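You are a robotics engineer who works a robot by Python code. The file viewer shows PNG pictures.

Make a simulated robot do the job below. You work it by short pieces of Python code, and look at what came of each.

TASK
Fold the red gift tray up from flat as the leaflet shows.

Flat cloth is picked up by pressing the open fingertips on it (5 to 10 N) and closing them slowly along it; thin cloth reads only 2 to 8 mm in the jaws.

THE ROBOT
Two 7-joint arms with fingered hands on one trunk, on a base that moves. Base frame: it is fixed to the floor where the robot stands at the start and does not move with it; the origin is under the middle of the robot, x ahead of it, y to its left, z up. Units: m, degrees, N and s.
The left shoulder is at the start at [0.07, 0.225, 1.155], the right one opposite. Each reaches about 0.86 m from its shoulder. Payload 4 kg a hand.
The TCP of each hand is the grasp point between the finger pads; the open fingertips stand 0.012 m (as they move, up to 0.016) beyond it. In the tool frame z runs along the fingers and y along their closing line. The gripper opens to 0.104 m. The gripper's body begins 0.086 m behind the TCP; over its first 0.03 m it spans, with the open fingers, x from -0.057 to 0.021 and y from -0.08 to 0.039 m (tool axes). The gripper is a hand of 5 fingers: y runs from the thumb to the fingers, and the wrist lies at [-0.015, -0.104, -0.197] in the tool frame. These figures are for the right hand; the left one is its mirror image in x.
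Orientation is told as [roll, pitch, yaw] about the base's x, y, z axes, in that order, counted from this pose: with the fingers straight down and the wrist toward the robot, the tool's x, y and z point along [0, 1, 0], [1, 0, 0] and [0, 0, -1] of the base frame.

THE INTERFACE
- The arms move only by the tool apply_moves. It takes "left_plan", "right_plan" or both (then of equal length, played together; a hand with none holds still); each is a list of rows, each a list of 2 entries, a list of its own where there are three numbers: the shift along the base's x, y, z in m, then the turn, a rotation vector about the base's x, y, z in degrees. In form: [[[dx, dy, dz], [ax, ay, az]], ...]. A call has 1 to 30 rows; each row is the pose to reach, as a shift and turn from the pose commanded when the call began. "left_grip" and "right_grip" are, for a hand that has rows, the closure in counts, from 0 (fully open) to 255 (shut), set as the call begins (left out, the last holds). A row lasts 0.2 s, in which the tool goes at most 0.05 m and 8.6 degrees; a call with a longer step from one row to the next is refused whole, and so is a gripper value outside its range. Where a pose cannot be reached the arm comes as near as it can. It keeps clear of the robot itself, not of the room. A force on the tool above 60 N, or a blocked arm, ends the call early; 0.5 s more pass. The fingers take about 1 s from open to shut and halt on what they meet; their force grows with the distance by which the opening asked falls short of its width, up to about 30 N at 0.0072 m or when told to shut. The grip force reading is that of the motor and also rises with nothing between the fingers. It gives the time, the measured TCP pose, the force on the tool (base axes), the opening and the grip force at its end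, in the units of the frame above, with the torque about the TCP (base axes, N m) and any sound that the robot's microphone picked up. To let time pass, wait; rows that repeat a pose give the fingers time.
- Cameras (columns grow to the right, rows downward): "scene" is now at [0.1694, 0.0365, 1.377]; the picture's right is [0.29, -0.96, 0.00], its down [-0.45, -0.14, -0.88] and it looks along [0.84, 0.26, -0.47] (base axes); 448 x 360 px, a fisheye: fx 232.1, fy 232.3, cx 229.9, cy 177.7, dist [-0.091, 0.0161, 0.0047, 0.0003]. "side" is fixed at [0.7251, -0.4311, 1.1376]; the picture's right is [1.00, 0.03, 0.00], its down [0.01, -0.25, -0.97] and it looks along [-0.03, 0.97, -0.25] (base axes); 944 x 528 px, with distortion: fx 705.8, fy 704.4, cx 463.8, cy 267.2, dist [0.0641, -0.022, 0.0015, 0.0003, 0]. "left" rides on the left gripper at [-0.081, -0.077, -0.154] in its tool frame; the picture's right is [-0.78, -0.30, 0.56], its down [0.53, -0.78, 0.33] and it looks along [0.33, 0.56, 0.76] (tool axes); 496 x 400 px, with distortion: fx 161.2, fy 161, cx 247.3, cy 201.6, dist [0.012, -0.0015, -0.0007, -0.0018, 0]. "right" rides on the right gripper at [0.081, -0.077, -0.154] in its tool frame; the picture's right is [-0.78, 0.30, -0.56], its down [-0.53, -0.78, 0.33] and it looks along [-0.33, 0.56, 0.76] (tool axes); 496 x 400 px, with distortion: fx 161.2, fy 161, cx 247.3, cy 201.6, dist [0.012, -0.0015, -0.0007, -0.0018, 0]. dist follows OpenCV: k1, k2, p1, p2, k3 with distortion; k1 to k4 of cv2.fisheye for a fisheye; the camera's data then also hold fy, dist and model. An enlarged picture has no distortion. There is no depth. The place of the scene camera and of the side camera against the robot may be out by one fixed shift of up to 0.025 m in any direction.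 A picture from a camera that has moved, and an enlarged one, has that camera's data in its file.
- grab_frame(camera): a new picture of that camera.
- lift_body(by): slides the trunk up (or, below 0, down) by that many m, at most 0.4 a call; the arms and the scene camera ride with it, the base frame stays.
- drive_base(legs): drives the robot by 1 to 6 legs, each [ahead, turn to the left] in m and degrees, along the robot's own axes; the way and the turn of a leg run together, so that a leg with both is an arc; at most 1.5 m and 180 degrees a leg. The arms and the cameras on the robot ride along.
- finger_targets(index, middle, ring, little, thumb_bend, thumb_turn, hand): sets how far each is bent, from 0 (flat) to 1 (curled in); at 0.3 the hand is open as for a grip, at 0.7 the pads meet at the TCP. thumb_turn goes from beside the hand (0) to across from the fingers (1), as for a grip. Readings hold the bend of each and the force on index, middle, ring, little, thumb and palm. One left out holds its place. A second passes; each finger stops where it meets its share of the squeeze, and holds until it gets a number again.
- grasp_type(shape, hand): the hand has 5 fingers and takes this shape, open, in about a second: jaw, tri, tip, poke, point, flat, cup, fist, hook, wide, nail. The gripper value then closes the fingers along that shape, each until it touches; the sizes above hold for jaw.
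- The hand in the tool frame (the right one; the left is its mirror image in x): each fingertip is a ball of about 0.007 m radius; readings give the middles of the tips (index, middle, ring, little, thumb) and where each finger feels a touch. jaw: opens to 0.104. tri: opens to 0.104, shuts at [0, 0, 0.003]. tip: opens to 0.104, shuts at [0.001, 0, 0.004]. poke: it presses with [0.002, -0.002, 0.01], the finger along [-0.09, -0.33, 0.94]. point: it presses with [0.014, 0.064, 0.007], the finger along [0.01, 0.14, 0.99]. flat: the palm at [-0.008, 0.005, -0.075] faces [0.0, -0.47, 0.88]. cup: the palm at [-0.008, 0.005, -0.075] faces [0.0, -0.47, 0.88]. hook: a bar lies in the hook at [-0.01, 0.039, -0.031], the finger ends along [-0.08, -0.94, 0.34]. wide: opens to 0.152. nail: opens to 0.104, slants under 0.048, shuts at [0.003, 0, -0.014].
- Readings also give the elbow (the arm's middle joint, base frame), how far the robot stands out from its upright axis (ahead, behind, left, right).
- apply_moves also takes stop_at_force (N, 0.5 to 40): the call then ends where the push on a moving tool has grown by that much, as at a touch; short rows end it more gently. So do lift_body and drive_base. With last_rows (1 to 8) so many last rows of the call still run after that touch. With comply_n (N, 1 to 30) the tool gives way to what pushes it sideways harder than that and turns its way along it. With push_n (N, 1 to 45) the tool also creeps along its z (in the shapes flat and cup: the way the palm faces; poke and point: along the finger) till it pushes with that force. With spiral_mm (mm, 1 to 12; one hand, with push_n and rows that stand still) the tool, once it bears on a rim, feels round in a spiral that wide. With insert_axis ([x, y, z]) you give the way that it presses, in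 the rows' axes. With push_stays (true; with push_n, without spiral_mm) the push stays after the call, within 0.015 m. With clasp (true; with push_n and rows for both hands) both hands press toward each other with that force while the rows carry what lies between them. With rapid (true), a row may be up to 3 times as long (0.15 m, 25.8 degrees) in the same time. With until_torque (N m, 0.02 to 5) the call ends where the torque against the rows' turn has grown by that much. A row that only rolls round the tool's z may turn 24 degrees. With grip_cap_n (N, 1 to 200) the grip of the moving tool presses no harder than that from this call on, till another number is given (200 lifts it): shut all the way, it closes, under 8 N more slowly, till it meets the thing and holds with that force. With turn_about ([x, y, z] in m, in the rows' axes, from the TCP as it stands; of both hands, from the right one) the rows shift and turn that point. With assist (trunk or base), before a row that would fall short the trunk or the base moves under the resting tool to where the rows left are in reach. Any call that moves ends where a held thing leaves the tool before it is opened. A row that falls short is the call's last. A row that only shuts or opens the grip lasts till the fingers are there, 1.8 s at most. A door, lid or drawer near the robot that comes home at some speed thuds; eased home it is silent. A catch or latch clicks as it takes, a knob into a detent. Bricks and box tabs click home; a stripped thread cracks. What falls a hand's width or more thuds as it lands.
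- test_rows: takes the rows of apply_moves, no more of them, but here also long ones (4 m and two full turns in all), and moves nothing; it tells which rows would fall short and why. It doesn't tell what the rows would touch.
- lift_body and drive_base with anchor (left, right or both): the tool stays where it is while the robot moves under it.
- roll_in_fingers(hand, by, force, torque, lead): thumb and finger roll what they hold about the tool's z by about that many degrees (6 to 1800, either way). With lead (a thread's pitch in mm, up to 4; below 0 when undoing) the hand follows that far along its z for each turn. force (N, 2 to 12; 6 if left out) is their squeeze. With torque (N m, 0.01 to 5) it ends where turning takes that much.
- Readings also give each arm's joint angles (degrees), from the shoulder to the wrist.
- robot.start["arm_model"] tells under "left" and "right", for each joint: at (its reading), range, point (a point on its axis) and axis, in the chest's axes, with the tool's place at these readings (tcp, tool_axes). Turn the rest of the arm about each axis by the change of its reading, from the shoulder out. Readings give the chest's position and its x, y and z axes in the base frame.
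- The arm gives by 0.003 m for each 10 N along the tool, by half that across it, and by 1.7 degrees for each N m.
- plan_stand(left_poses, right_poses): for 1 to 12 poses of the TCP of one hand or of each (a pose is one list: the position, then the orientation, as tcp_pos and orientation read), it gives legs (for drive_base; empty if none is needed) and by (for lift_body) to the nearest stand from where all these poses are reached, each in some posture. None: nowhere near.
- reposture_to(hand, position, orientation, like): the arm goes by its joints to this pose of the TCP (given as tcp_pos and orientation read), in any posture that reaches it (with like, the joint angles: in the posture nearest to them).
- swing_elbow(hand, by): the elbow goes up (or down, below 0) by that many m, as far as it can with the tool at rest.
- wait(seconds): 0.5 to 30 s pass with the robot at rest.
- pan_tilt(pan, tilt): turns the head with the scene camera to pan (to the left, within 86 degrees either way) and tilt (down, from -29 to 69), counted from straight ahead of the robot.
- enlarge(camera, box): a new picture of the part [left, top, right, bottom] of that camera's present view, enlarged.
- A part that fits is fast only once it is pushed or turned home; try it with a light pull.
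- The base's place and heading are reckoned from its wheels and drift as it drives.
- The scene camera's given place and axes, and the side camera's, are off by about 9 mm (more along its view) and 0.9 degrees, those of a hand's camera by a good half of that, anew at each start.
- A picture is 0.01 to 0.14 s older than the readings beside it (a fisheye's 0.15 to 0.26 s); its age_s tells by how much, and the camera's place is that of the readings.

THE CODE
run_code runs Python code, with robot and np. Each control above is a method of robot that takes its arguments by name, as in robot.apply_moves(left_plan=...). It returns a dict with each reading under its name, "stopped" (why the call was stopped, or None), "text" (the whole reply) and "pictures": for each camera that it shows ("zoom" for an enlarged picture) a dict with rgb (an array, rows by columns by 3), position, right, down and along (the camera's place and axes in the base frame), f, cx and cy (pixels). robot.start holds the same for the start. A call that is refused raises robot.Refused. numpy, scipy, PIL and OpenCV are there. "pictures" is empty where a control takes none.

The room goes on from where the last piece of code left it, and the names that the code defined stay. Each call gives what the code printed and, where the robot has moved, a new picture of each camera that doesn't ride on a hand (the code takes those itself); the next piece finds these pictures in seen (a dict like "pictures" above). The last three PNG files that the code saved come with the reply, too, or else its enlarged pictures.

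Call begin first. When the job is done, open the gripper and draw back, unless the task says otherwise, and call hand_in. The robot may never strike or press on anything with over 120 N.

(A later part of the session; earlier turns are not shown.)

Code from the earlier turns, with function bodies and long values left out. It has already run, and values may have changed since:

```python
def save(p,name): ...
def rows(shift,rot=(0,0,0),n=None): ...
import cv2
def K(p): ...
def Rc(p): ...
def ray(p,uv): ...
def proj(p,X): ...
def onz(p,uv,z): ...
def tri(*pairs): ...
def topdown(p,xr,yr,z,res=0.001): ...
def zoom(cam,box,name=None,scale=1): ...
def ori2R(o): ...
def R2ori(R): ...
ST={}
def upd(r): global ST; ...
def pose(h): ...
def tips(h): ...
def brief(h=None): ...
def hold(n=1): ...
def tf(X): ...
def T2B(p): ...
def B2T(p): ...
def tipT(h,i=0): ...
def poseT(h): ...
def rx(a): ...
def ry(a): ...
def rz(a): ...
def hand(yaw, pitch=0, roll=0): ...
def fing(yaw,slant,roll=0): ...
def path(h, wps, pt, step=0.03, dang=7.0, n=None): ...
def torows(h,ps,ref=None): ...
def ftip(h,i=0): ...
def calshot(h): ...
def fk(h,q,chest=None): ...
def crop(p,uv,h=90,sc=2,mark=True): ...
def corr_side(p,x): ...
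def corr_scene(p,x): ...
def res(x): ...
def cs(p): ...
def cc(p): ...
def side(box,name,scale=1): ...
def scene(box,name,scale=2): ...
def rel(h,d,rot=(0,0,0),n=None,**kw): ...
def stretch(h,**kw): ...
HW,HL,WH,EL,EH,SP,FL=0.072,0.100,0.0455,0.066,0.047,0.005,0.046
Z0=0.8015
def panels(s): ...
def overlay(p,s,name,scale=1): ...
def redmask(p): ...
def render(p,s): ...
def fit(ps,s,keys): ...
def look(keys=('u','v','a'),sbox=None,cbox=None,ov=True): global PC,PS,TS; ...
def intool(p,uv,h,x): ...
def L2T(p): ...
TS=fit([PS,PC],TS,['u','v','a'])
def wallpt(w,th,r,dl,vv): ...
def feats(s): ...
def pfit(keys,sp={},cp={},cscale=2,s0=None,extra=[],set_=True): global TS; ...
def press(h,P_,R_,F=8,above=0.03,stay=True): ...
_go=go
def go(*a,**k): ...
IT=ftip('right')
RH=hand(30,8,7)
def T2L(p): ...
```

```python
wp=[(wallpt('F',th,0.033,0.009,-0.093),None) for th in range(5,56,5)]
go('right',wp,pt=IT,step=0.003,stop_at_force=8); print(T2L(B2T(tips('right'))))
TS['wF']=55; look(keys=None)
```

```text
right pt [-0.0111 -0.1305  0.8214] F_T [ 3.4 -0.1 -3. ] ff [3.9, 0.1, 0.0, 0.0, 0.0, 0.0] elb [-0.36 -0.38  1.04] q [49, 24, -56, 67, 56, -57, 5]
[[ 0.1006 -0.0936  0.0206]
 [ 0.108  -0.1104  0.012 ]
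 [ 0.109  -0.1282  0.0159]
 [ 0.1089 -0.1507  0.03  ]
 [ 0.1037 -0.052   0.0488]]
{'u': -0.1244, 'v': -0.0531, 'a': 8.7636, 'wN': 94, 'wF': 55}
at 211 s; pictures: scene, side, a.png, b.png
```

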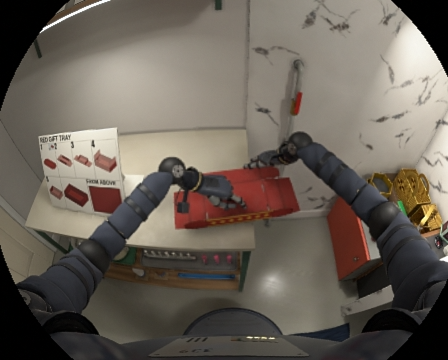

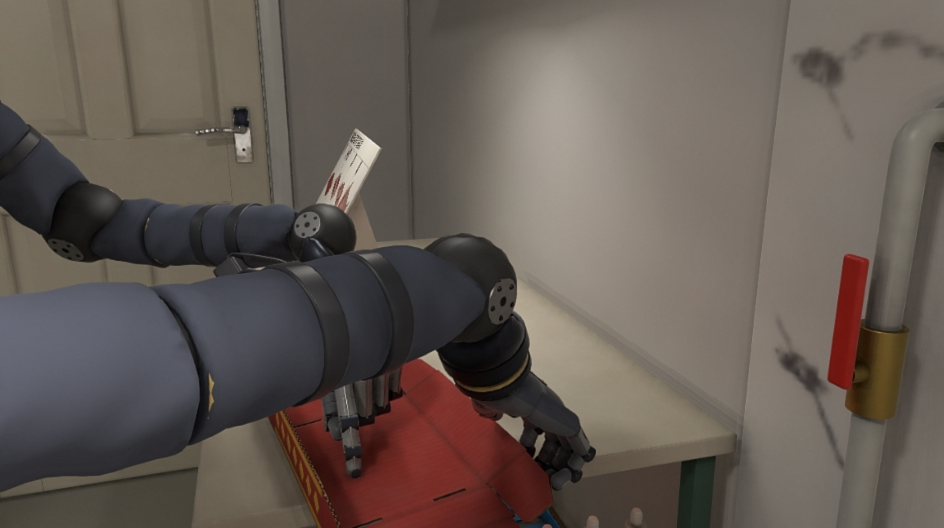

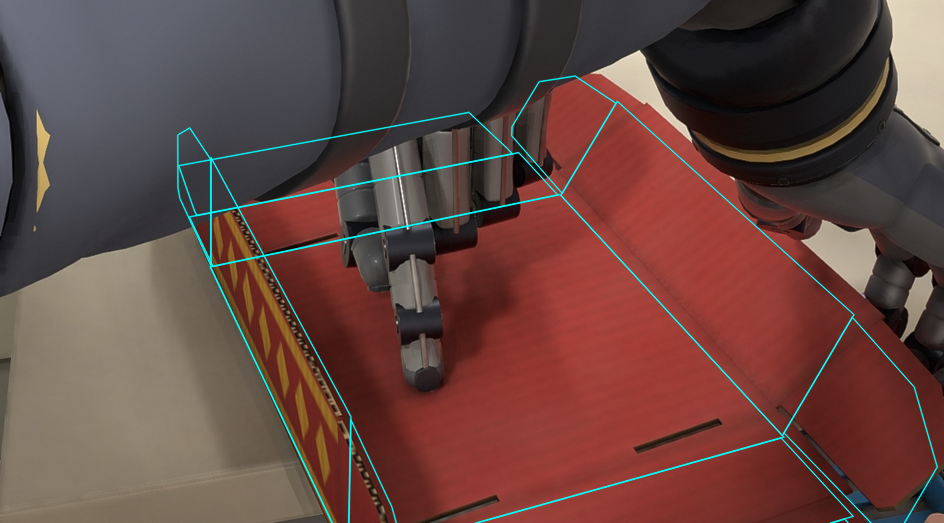

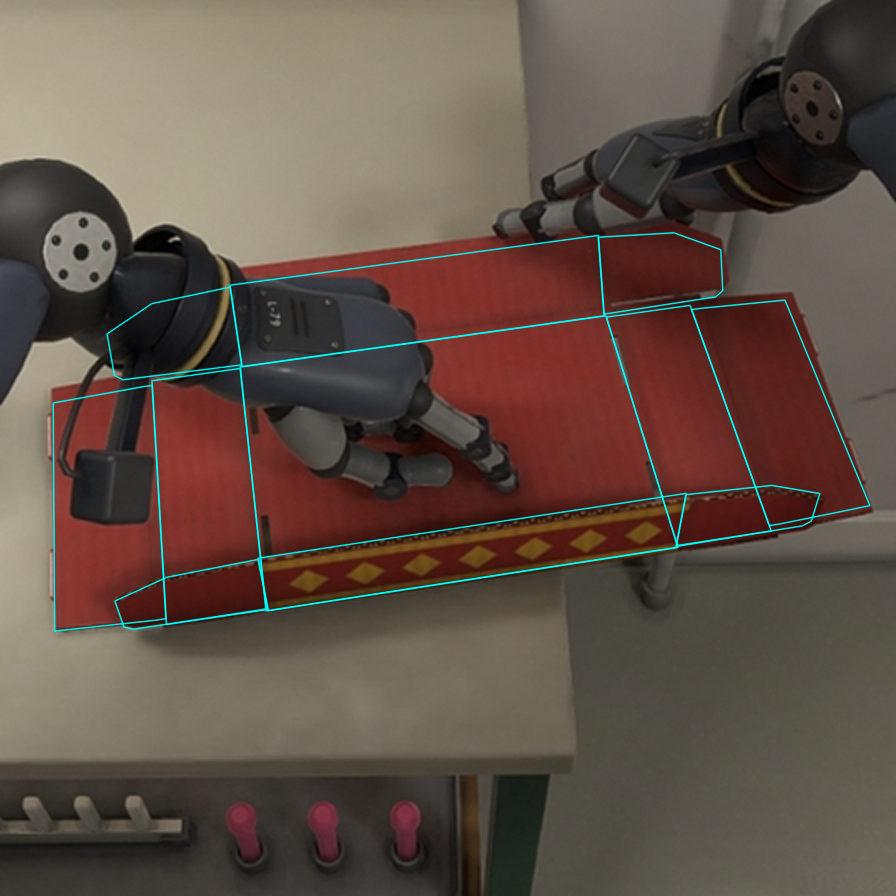

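```python
rel('left',[0,0,0],n=8,push_n=14,push_stays=True); print(tipT('left'),ST['left_fingertips'][0])
upd(robot.wait(seconds=1)); brief()
look(keys=None)
```

```text
left tcp [-0.1403 -0.0172  0.8002] F_T [-1.7  2.5 12.7] ff [13.3, 0.0, 0.0, 0.0, 0.1, 0.0] elb [-0.41  0.28  0.98]
[-0.1433 -0.0809  0.808 ] [-0.0126, 0.0629, -0.0003]
left [0.5928, 0.1866, 0.8003] [-0.1, -6.8, -62.6] F [-2.1, 1.3, 14.5] ff [13.4, 0.0, 0.0, 0.1, 0.1, 0.0] op 0.0001
right [0.731, 0.0893, 0.8093] [7.0, 8.0, 48.3] F [2.4, -0.8, -3.4] ff [3.9, 0.0, 0.0, 0.0, 0.1, 0.0] op 0.0398
  > left_touch: [[-0.0129, 0.0634, 0.0055], -, -, -, -]
  > right_touch: [[0.0097, 0.0304, -0.0203], -, -, -, -]
{'u': -0.1244, 'v': -0.0531, 'a': 8.7636, 'wN': 94, 'wF': 55}
at 213 s; pictures: scene, side, a.png, b.png
```

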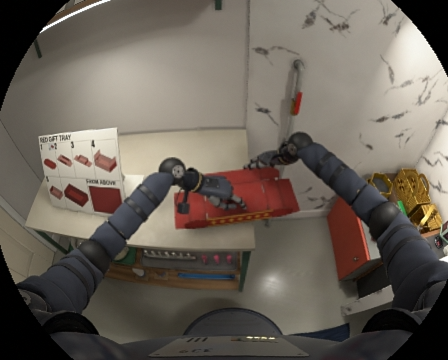

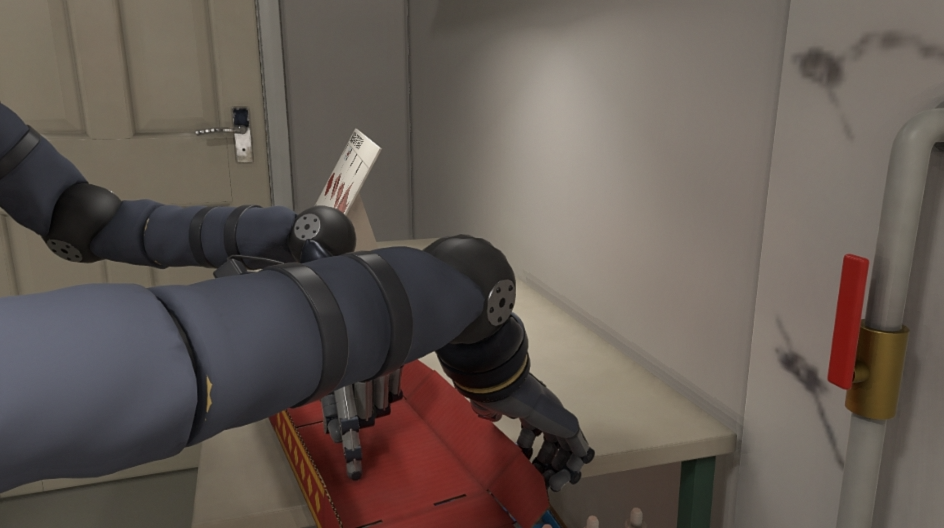

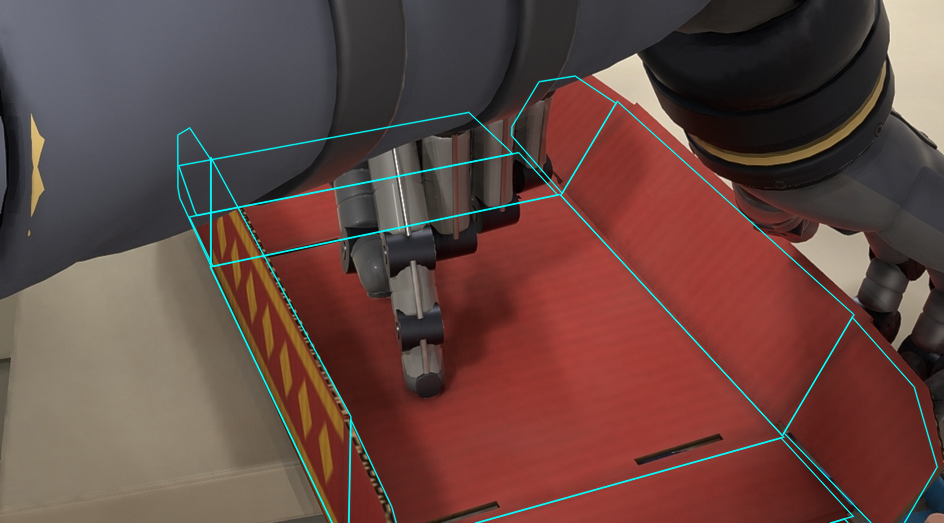

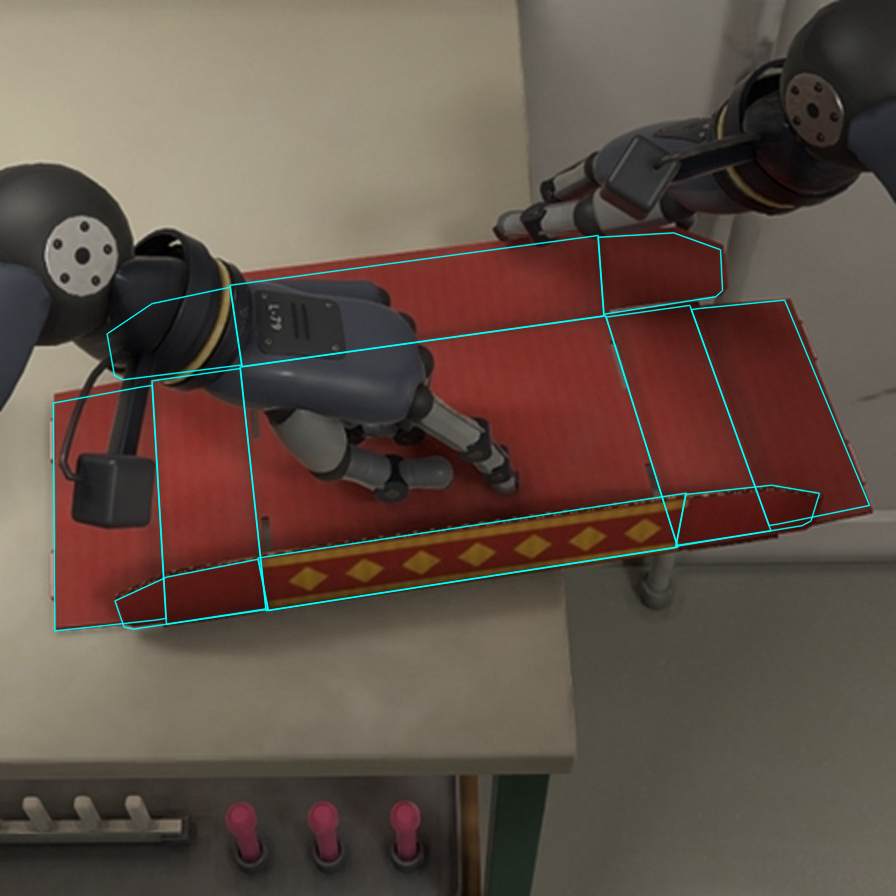

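```python
wp=[(wallpt('F',th,0.033,0.007,-0.093),None) for th in range(60,101,5)]
go('right',wp,pt=IT,step=0.003,stop_at_force=8); print(T2L(B2T(tips('right'))))
TS['wF']=98; look(keys=None)
```

```text
right pt [-0.0371 -0.133   0.8385] F_T [ 2.1  1.  -1.4] ff [3.0, 0.0, 0.1, 0.1, 0.0, 0.0] elb [-0.37 -0.41  1.04] q [47, 29, -56, 77, 54, -60, 10]
[[ 0.0748 -0.0924  0.0381]
 [ 0.082  -0.1089  0.0291]
 [ 0.083  -0.1267  0.033 ]
 [ 0.0829 -0.1492  0.047 ]
 [ 0.0776 -0.0506  0.0661]]
{'u': -0.1244, 'v': -0.0531, 'a': 8.7636, 'wN': 94, 'wF': 98}
at 216 s; pictures: scene, side, a.png, b.png
```

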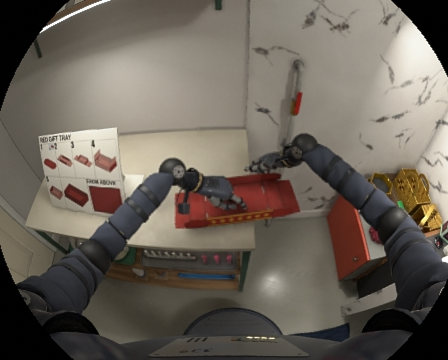

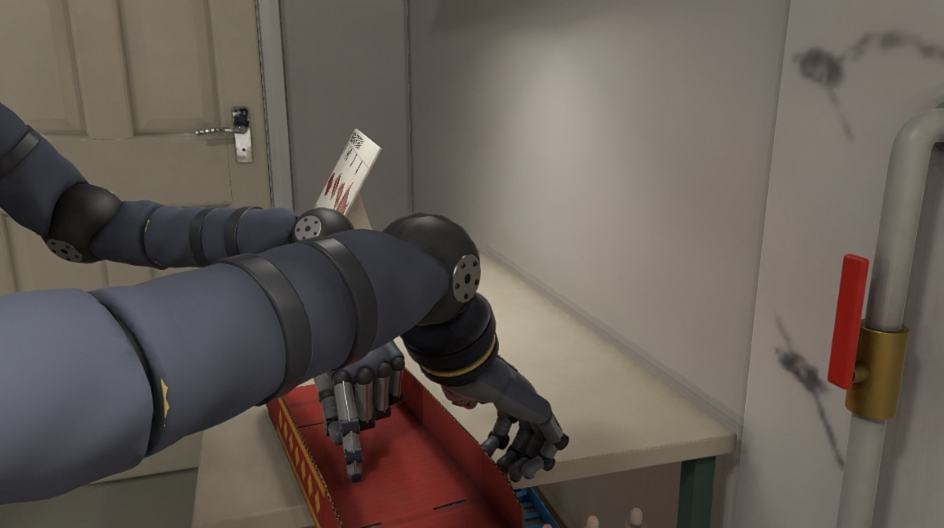

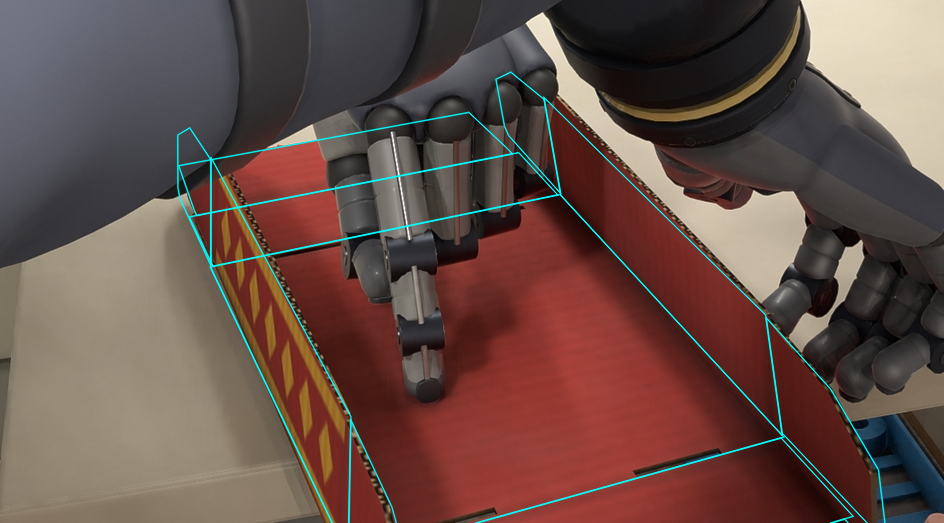

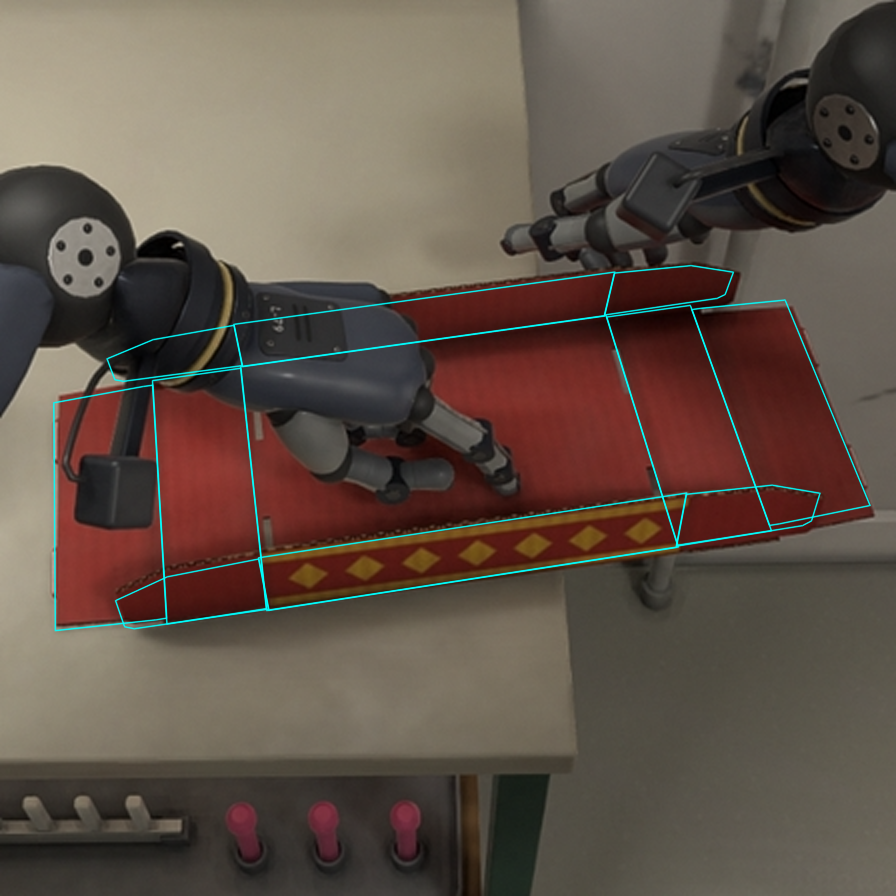

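```python
TS.update(a=8.0)
go('right',[(wallpt('F',th,0.033,0.009,-0.093),None) for th in (85,70,55)]+[(wallpt('F',50,0.034,0.011,-0.068),None)],pt=IT,step=0.01)
rel('left',[0,0,0.014])
press('left',L2T([-0.022,-0.015,0]),hand(-90+TS['a'],-5,15),F=12,above=0.012)
TS['wF']=58
look(keys=('u','v','a'))
```

```text
right pt [-0.0156 -0.1076  0.8204] F_T [-0.1  0.  -0.7] ff [0.1, 0.0, 0.0, 0.0, 0.0, 0.0] elb [-0.35 -0.37  1.04] q [48, 22, -57, 67, 53, -57, 7]
left tcp [-0.141  -0.0168  0.8055] F_T [ 0.2 -0.4  1.3] ff [1.6, 0.0, 0.0, 0.0, 0.0, 0.0] elb [-0.4   0.28  0.99]
STOPPED stopped in row 12 (left hand): the force on the tool changed by as much as was asked; the commanded pose now lies on the row's line, as far along as the tool got
left tcp [-0.1395 -0.0121  0.8031] F_T [-1.9  1.7 11.5] ff [10.9, 0.0, 0.0, 0.1, 0.1, 0.0] elb [-0.43  0.3   0.97]
[-0.1444 -0.0776  0.8076] ['left_touch: [[-0.0172, 0.0678, 0.0036], -, -, -, -]'] [-0.0143, 0.0642, -0.0013]
{'u': -0.1232, 'v': -0.0504, 'a': 7.0481, 'wN': 94, 'wF': 58}
at 224 s; pictures: scene, side, a.png, b.png
```

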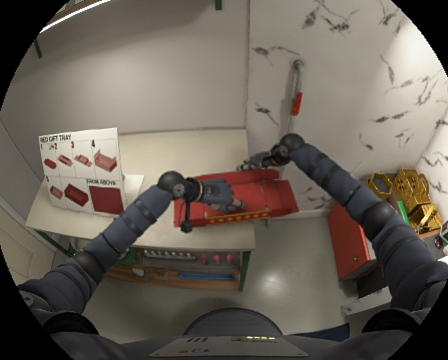

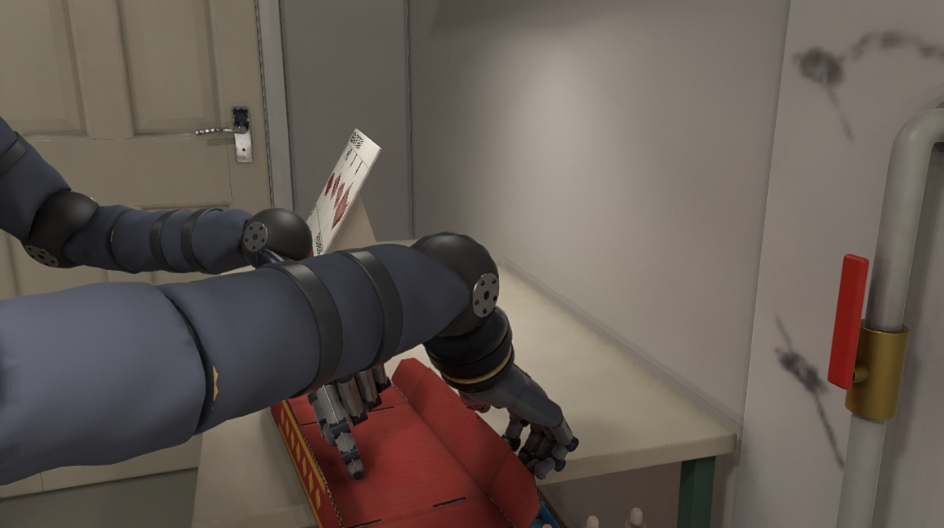

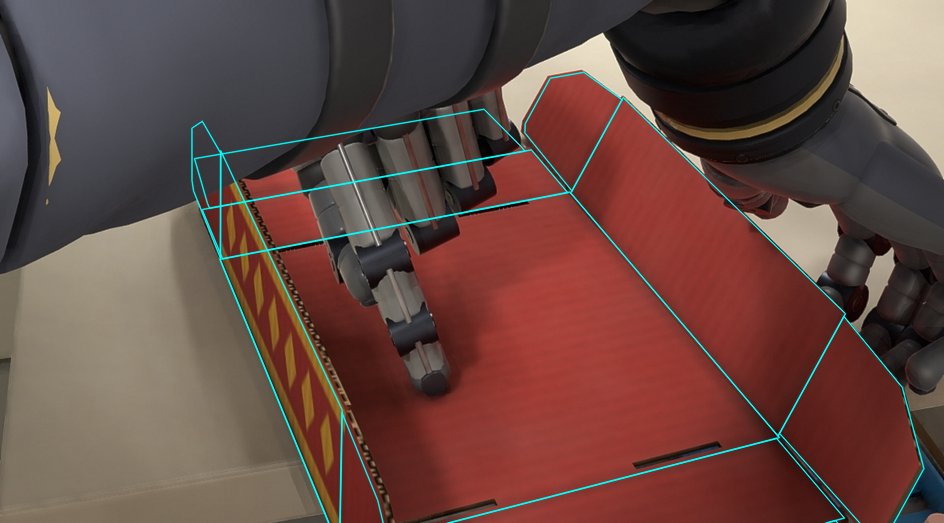

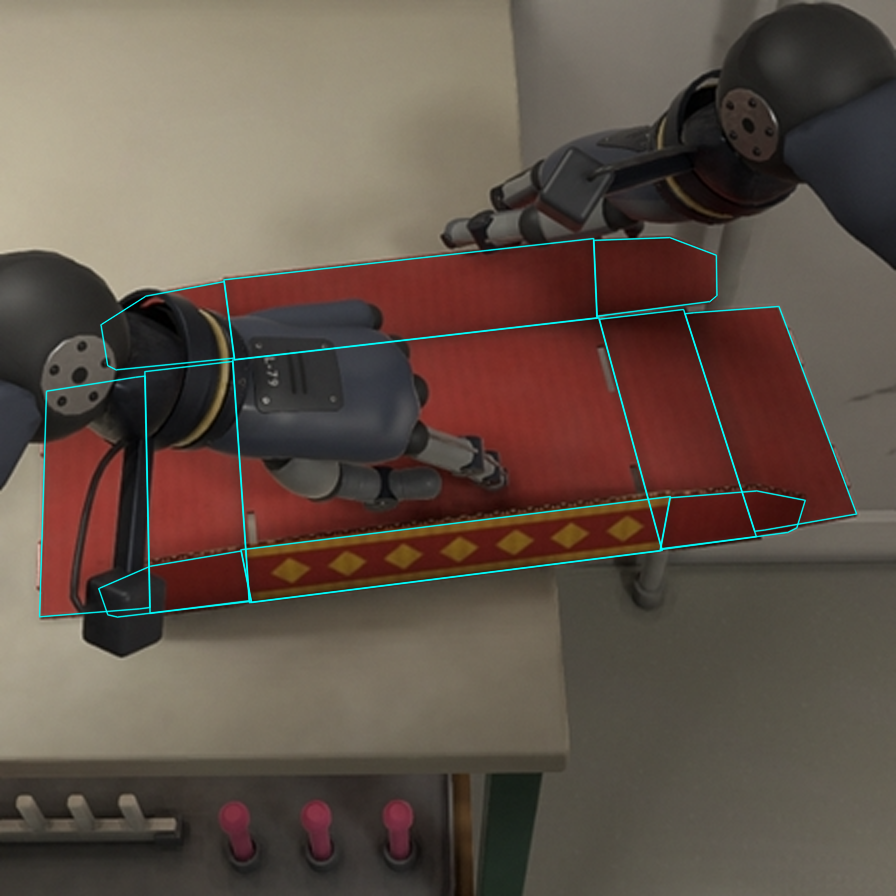

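```python
RH2=hand(30,8,-4)
wp=[(wallpt('F',th,0.033,0.0075,-0.066),RH2 if th>75 else None) for th in list(range(58,130,6))+[133]]
go('right',wp,pt=IT,step=0.004,dang=4,stop_at_force=8); print(T2L(B2T(tips('right'))))
upd(robot.wait(seconds=1.5))
TS['wF']=131; look(keys=None); overlay(PS,TS,'c.png')
go('right',[(wallpt('F',110,0.034,0.011,-0.066),None),(L2T([0.10,-0.066,0.035]),None)],pt=IT,step=0.01)
TS['wF']=90; look(keys=None)
```

```text
right pt [-0.0602 -0.1092  0.8315] F_T [ 3.7 -1.2  2.2] ff [3.9, 0.0, 0.1, 0.0, 0.0, 0.1] elb [-0.37 -0.4   1.04] q [46, 27, -61, 85, 38, -65, 20]
[[ 0.0528 -0.067   0.0317]
 [ 0.0646 -0.0833  0.0257]
 [ 0.0662 -0.1     0.0329]
 [ 0.0662 -0.1196  0.0508]
 [ 0.0541 -0.0198  0.0489]]
{'u': -0.1232, 'v': -0.0504, 'a': 7.0481, 'wN': 94, 'wF': 131}
right pt [-0.0146 -0.1027  0.8366] F_T [-0.6 -0.2 -0.1] ff [0.0, 0.0, 0.1, 0.0, 0.0, 0.1] elb [-0.35 -0.37  1.05] q [50, 21, -60, 73, 41, -62, 13]
{'u': -0.1232, 'v': -0.0504, 'a': 7.0481, 'wN': 94, 'wF': 90}
at 231 s; pictures: scene, side, c.png, a.png, b.png
```

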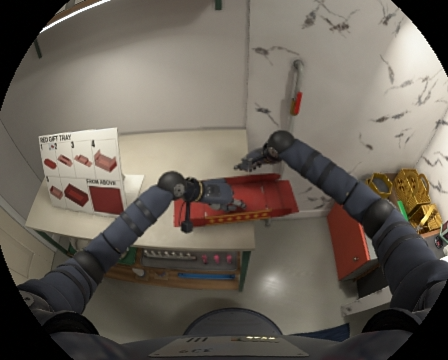

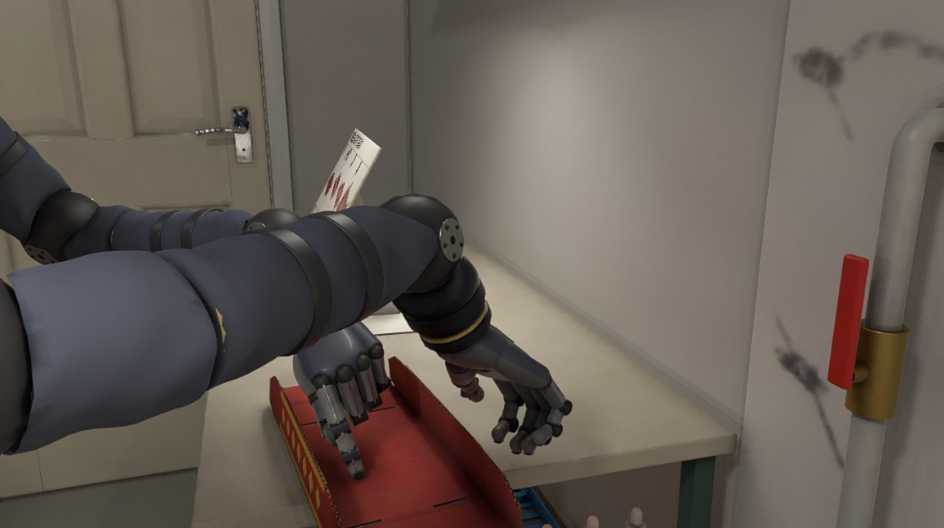

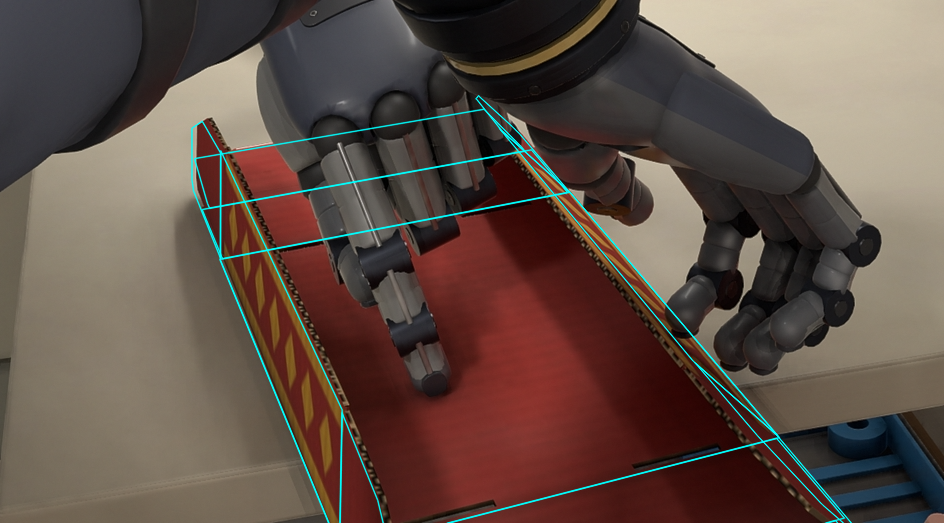

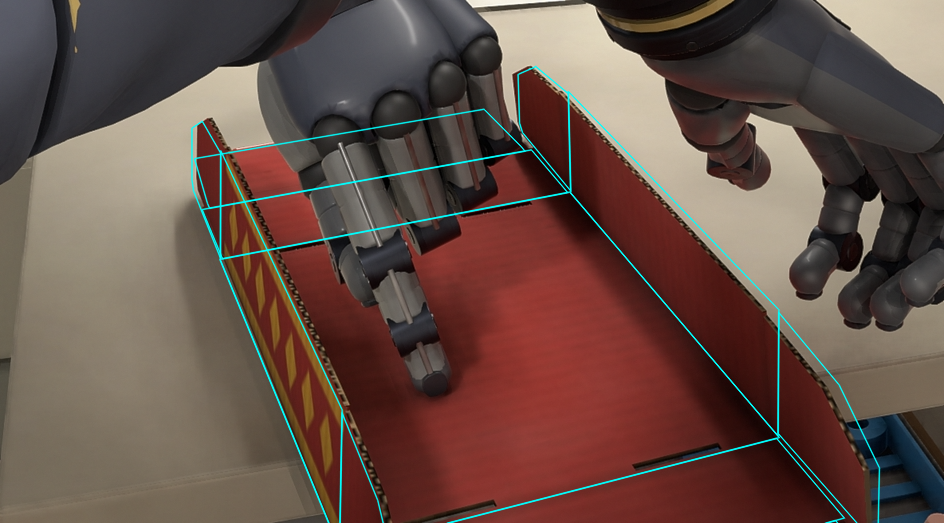

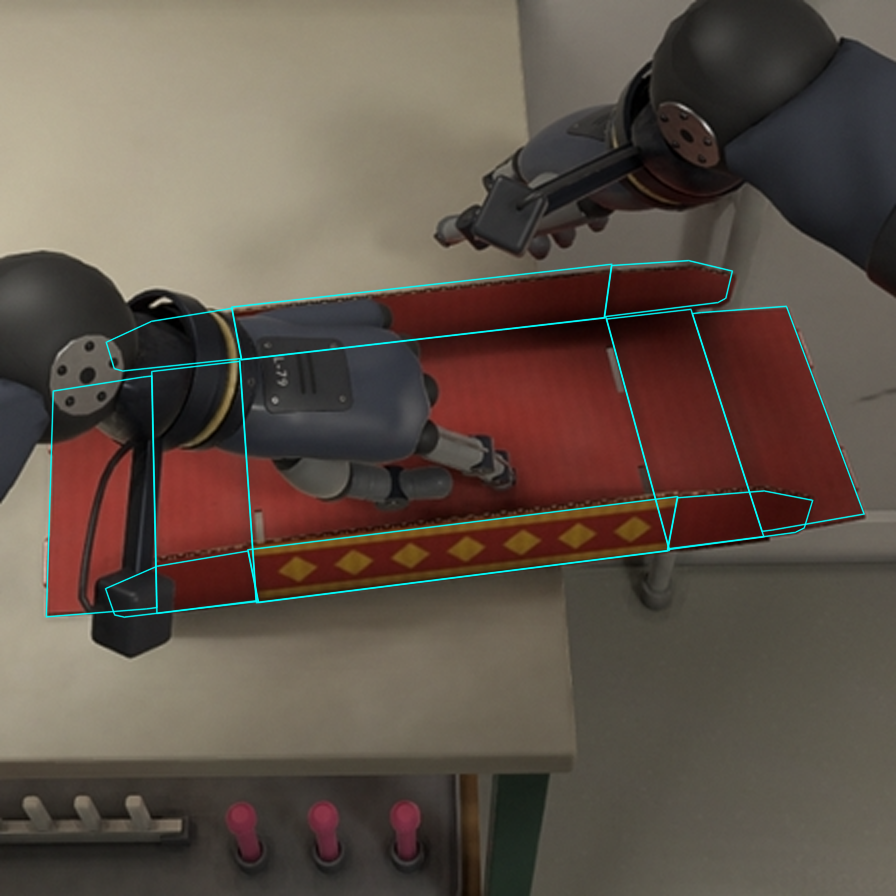

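```python
TS.update(wF=92,wN=95)
go('right',[(L2T([0.11,-0.08,0.09]),None),(L2T([0.0,-0.2,0.10]),hand(60,15))],pt=IT)
upd(robot.grasp_type(shape='point',hand='right'))
rel('left',[0,0,0.014])
press('left',L2T([-0.01,0.0,0]),hand(-90+TS['a'],-5,5),F=7,above=0.012)
look(keys=('u','v','a'),ov=False)
def earpt(w,e,b,r,dl,z):
    su=-1 if w=='N' else 1; sv=1 if e=='L' else -1; b=np.radians(b)
    d=np.array([-su*np.sin(b),sv*np.cos(b)]); n=np.array([su*np.cos(b),sv*np.sin(b)])
    q=np.array([su*(HW-0.001),sv*0.099])+r*d+dl*n
    return L2T([q[0],q[1],z])
PT=ftip('right'); print(PT)
RE=hand(70,15)
go('right',[(earpt('N','R',-10,0.04,0.012,0.075),RE),(earpt('N','R',-10,0.04,0.012,0.027),RE)],pt=PT)
go('right',[(earpt('N','R',b,0.04,0.009,0.027),None) for b in range(0,91,10)],pt=PT,step=0.004,stop_at_force=5)
TS['eNR']=90; look(keys=None)
```

```text
right pt [-0.1002 -0.2475  0.8986] F_T [-0.2 -0.5 -0.5] ff [0.1, 0.0, 0.0, 0.1, 0.0, 0.1] elb [-0.4  -0.48  1.1 ] q [51, 45, -54, 86, 74, -74, -29]
left tcp [-0.139  -0.0118  0.81  ] F_T [ 0.2 -0.4  0.3] ff [1.3, 0.1, 0.0, 0.1, 0.0, 0.0] elb [-0.43  0.3   0.98]
STOPPED stopped in row 14 (left hand): the force on the tool changed by as much as was asked; the commanded pose now lies on the row's line, as far along as the tool got
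left tcp [-0.1254  0.0076  0.8011] F_T [0.6 1.5 5.8] ff [6.3, 0.0, 0.0, 0.0, 0.1, 0.0] elb [-0.41  0.3   0.99]
[-0.1319 -0.057   0.8069] ['left_touch: [[-0.0166, 0.0657, 0.0049], -, -, -, -]'] [-0.0141, 0.0636, -0.0008]
{'u': -0.1237, 'v': -0.0415, 'a': 6.3123, 'wN': 95, 'wF': 92}
[ 0.0146  0.0633 -0.0006]
right pt [-0.198  -0.1871  0.8302] F_T [ 0.6 -0.6 -0.8] ff [0.2, 0.0, 0.0, 0.1, 0.1, 0.0] elb [-0.44 -0.51  1.08] q [40, 51, -57, 104, 70, -68, -26]
right pt [-0.1454 -0.1648  0.827 ] F_T [-1.3 -4.1  1. ] ff [4.0, 0.1, 0.0, 0.0, 0.0, 0.0] elb [-0.4  -0.47  1.07] q [46, 42, -57, 92, 70, -71, -30]
STOPPED stopped in row 20 (right hand): the force on the tool changed by as much as was asked; the commanded pose now lies on the row's line, as far along as the tool got
{'u': -0.1237, 'v': -0.0415, 'a': 6.3123, 'wN': 95, 'wF': 92, 'eNR': 90}
at 248 s; pictures: scene, side, a.png, b.png
```

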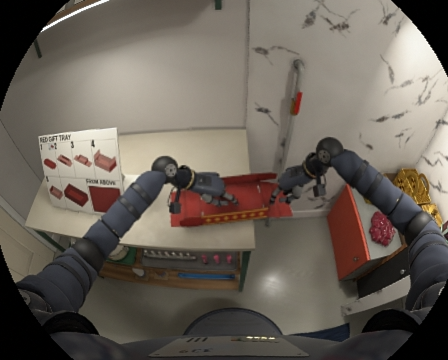

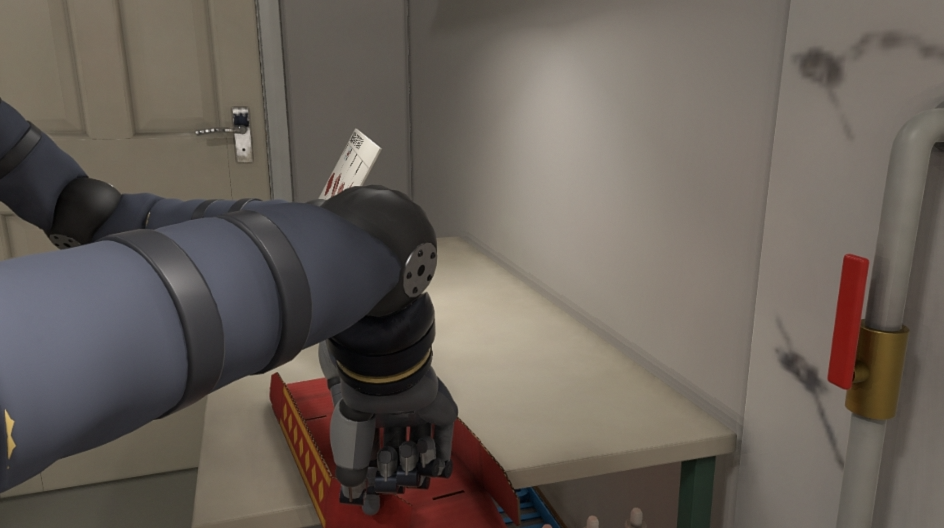

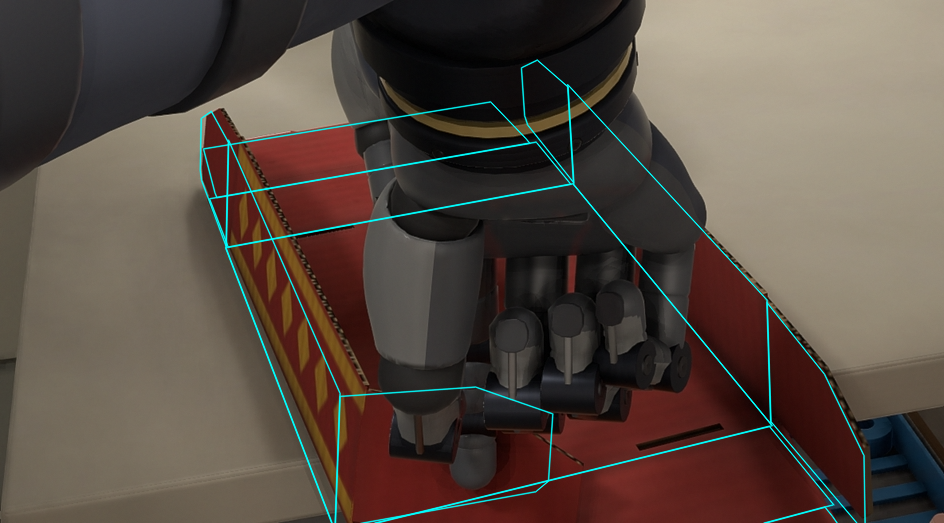

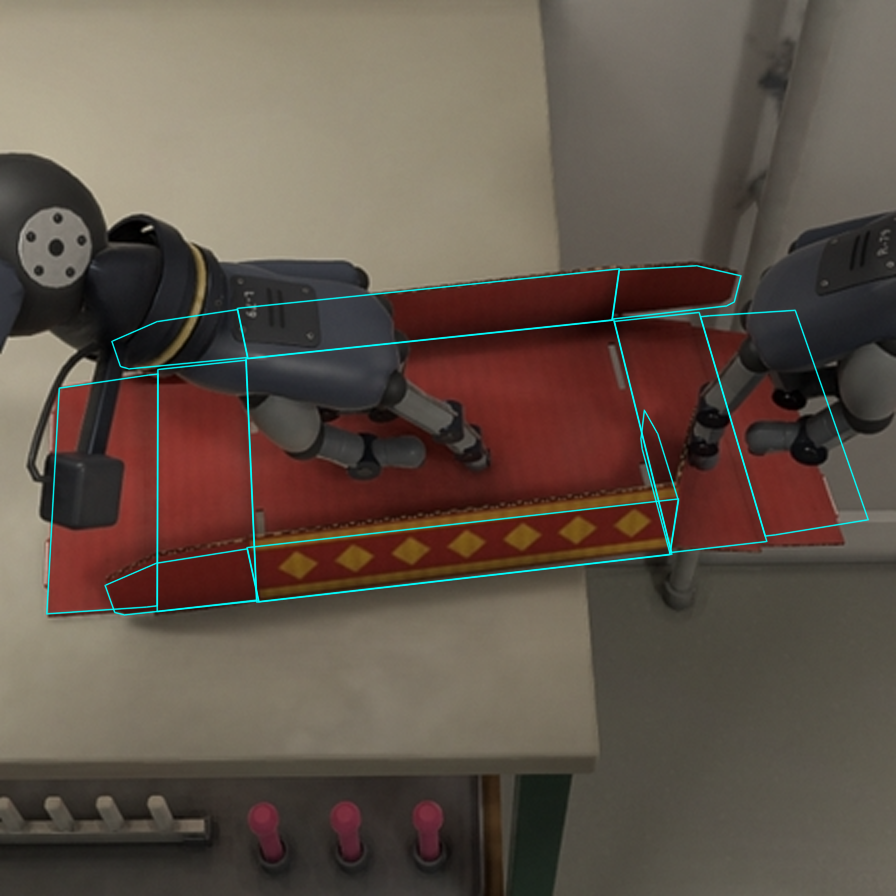

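```python
go('right',[(earpt('N','R',b,0.042,0.014,0.028),None) for b in (55,35,15)]+[(earpt('N','R',15,0.042,0.014,0.09),None),(L2T([-0.02,-0.27,0.12]),None)],pt=PT,step=0.015)
TS['eNR']=30; look(keys=('u','v','a'),ov=False)
p=robot.grab_frame(camera='right')['pictures']['right']; save(cv2.resize(p['rgb'],None,fx=2,fy=2,interpolation=cv2.INTER_CUBIC),'c.png')
```

```text
right pt [-0.1141 -0.311   0.9215] F_T [-0.1  0.3 -0.1] ff [0.0, 0.1, 0.0, 0.1, 0.0, 0.0] elb [-0.42 -0.52  1.12] q [53, 54, -48, 83, 84, -82, -49]
{'u': -0.1236, 'v': -0.0402, 'a': 6.6439, 'wN': 95, 'wF': 92, 'eNR': 30}
at 253 s; pictures: scene, side, a.png, b.png, c.png
```

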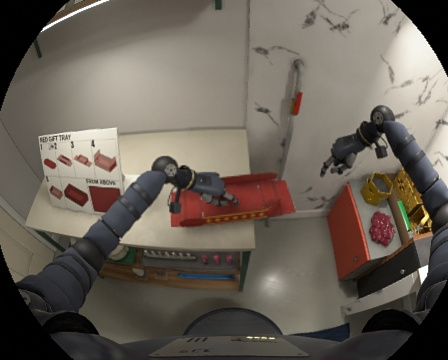

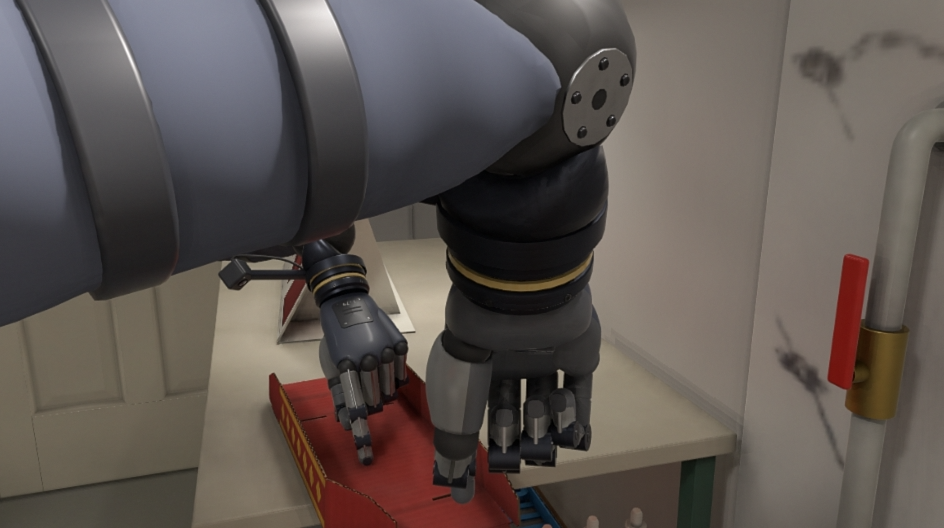

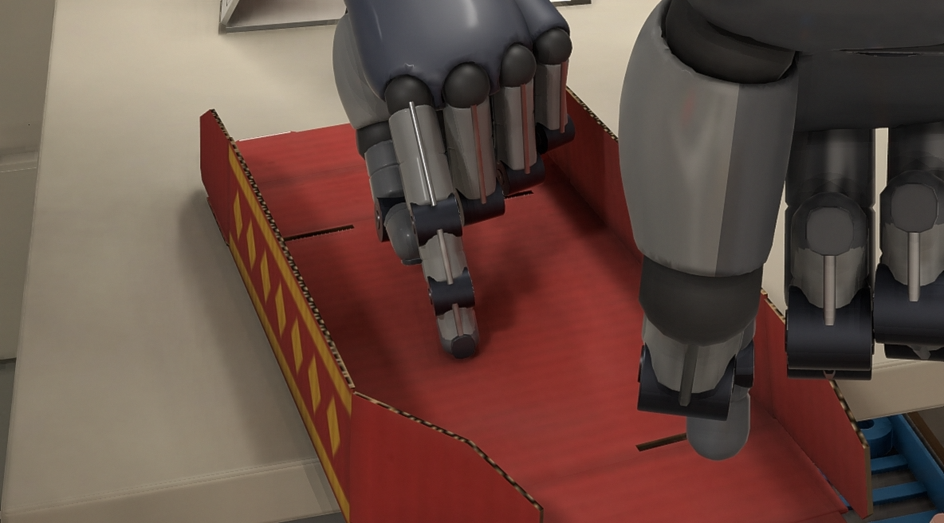

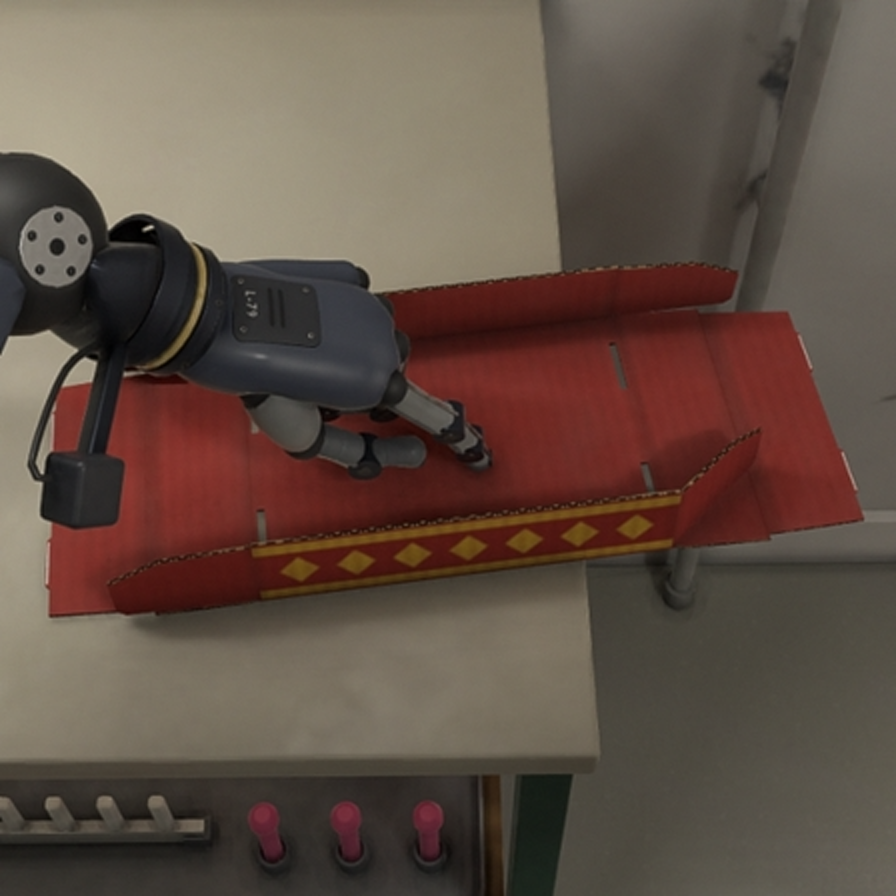

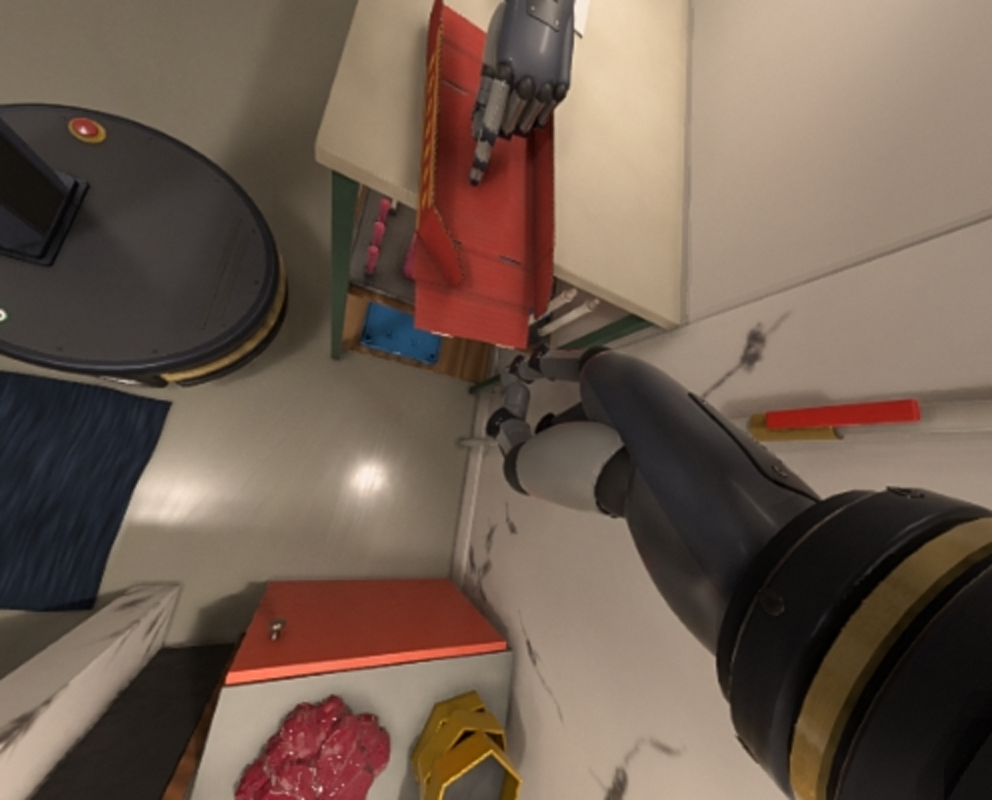

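```python
rel('left',[0,0,0.014])
press('left',L2T([0.0,-0.005,0]),hand(-68,-3,0),F=4,above=0.012,stay=False)
rel('left',[0,0.07,0],n=24,push_n=4)
rel('left',[0,0,0],n=5,push_n=8,push_stays=True)
TS.update(v=0.028,eNR=35); look(keys=('u','v','a'))
print(fk('left',ST['left_joint angles'])[2])
```

```text
left tcp [-0.1267  0.0085  0.8116] F_T [-0.1  0.  -0.4] ff [0.1, 0.1, 0.0, 0.0, 0.0, 0.0] elb [-0.41  0.3   0.99]
STOPPED stopped in row 11 (left hand): the force on the tool changed by as much as was asked; the commanded pose now lies on the row's line, as far along as the tool got
left tcp [-0.1336  0.0162  0.8033] F_T [-0.3  0.3  4.2] ff [4.0, 0.1, 0.1, 0.1, 0.0, 0.0] elb [-0.42  0.3   0.98]
[-0.1237 -0.0468  0.8074] ['left_touch: [[-0.0136, 0.0621, 0.0059], -, -, -, -]'] [-0.0142, 0.0623, -0.0003]
left tcp [-0.1331  0.0841  0.802 ] F_T [ 0.7 -1.1  6.1] ff [6.6, 0.1, 0.0, 0.0, 0.1, 0.1] elb [-0.44  0.35  0.99]
left tcp [-0.1321  0.0853  0.8021] F_T [-0.9  0.8  6.9] ff [7.4, 0.1, 0.1, 0.0, 0.0, 0.1] elb [-0.44  0.35  0.99]
{'u': -0.1227, 'v': 0.0114, 'a': 5.0684, 'wN': 95, 'wF': 92, 'eNR': 35}
[[-0.597   0.1174  1.238 ]
 [-0.5973  0.1874  1.238 ]
 [-0.5546  0.2374  1.164 ]
 [-0.4381  0.3432  0.9937]
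 [-0.3451  0.3047  0.9832]
 [-0.1627  0.1996  0.9929]
 [-0.1495  0.1661  0.9514]]
at 266 s; pictures: scene, side, a.png, b.png
```

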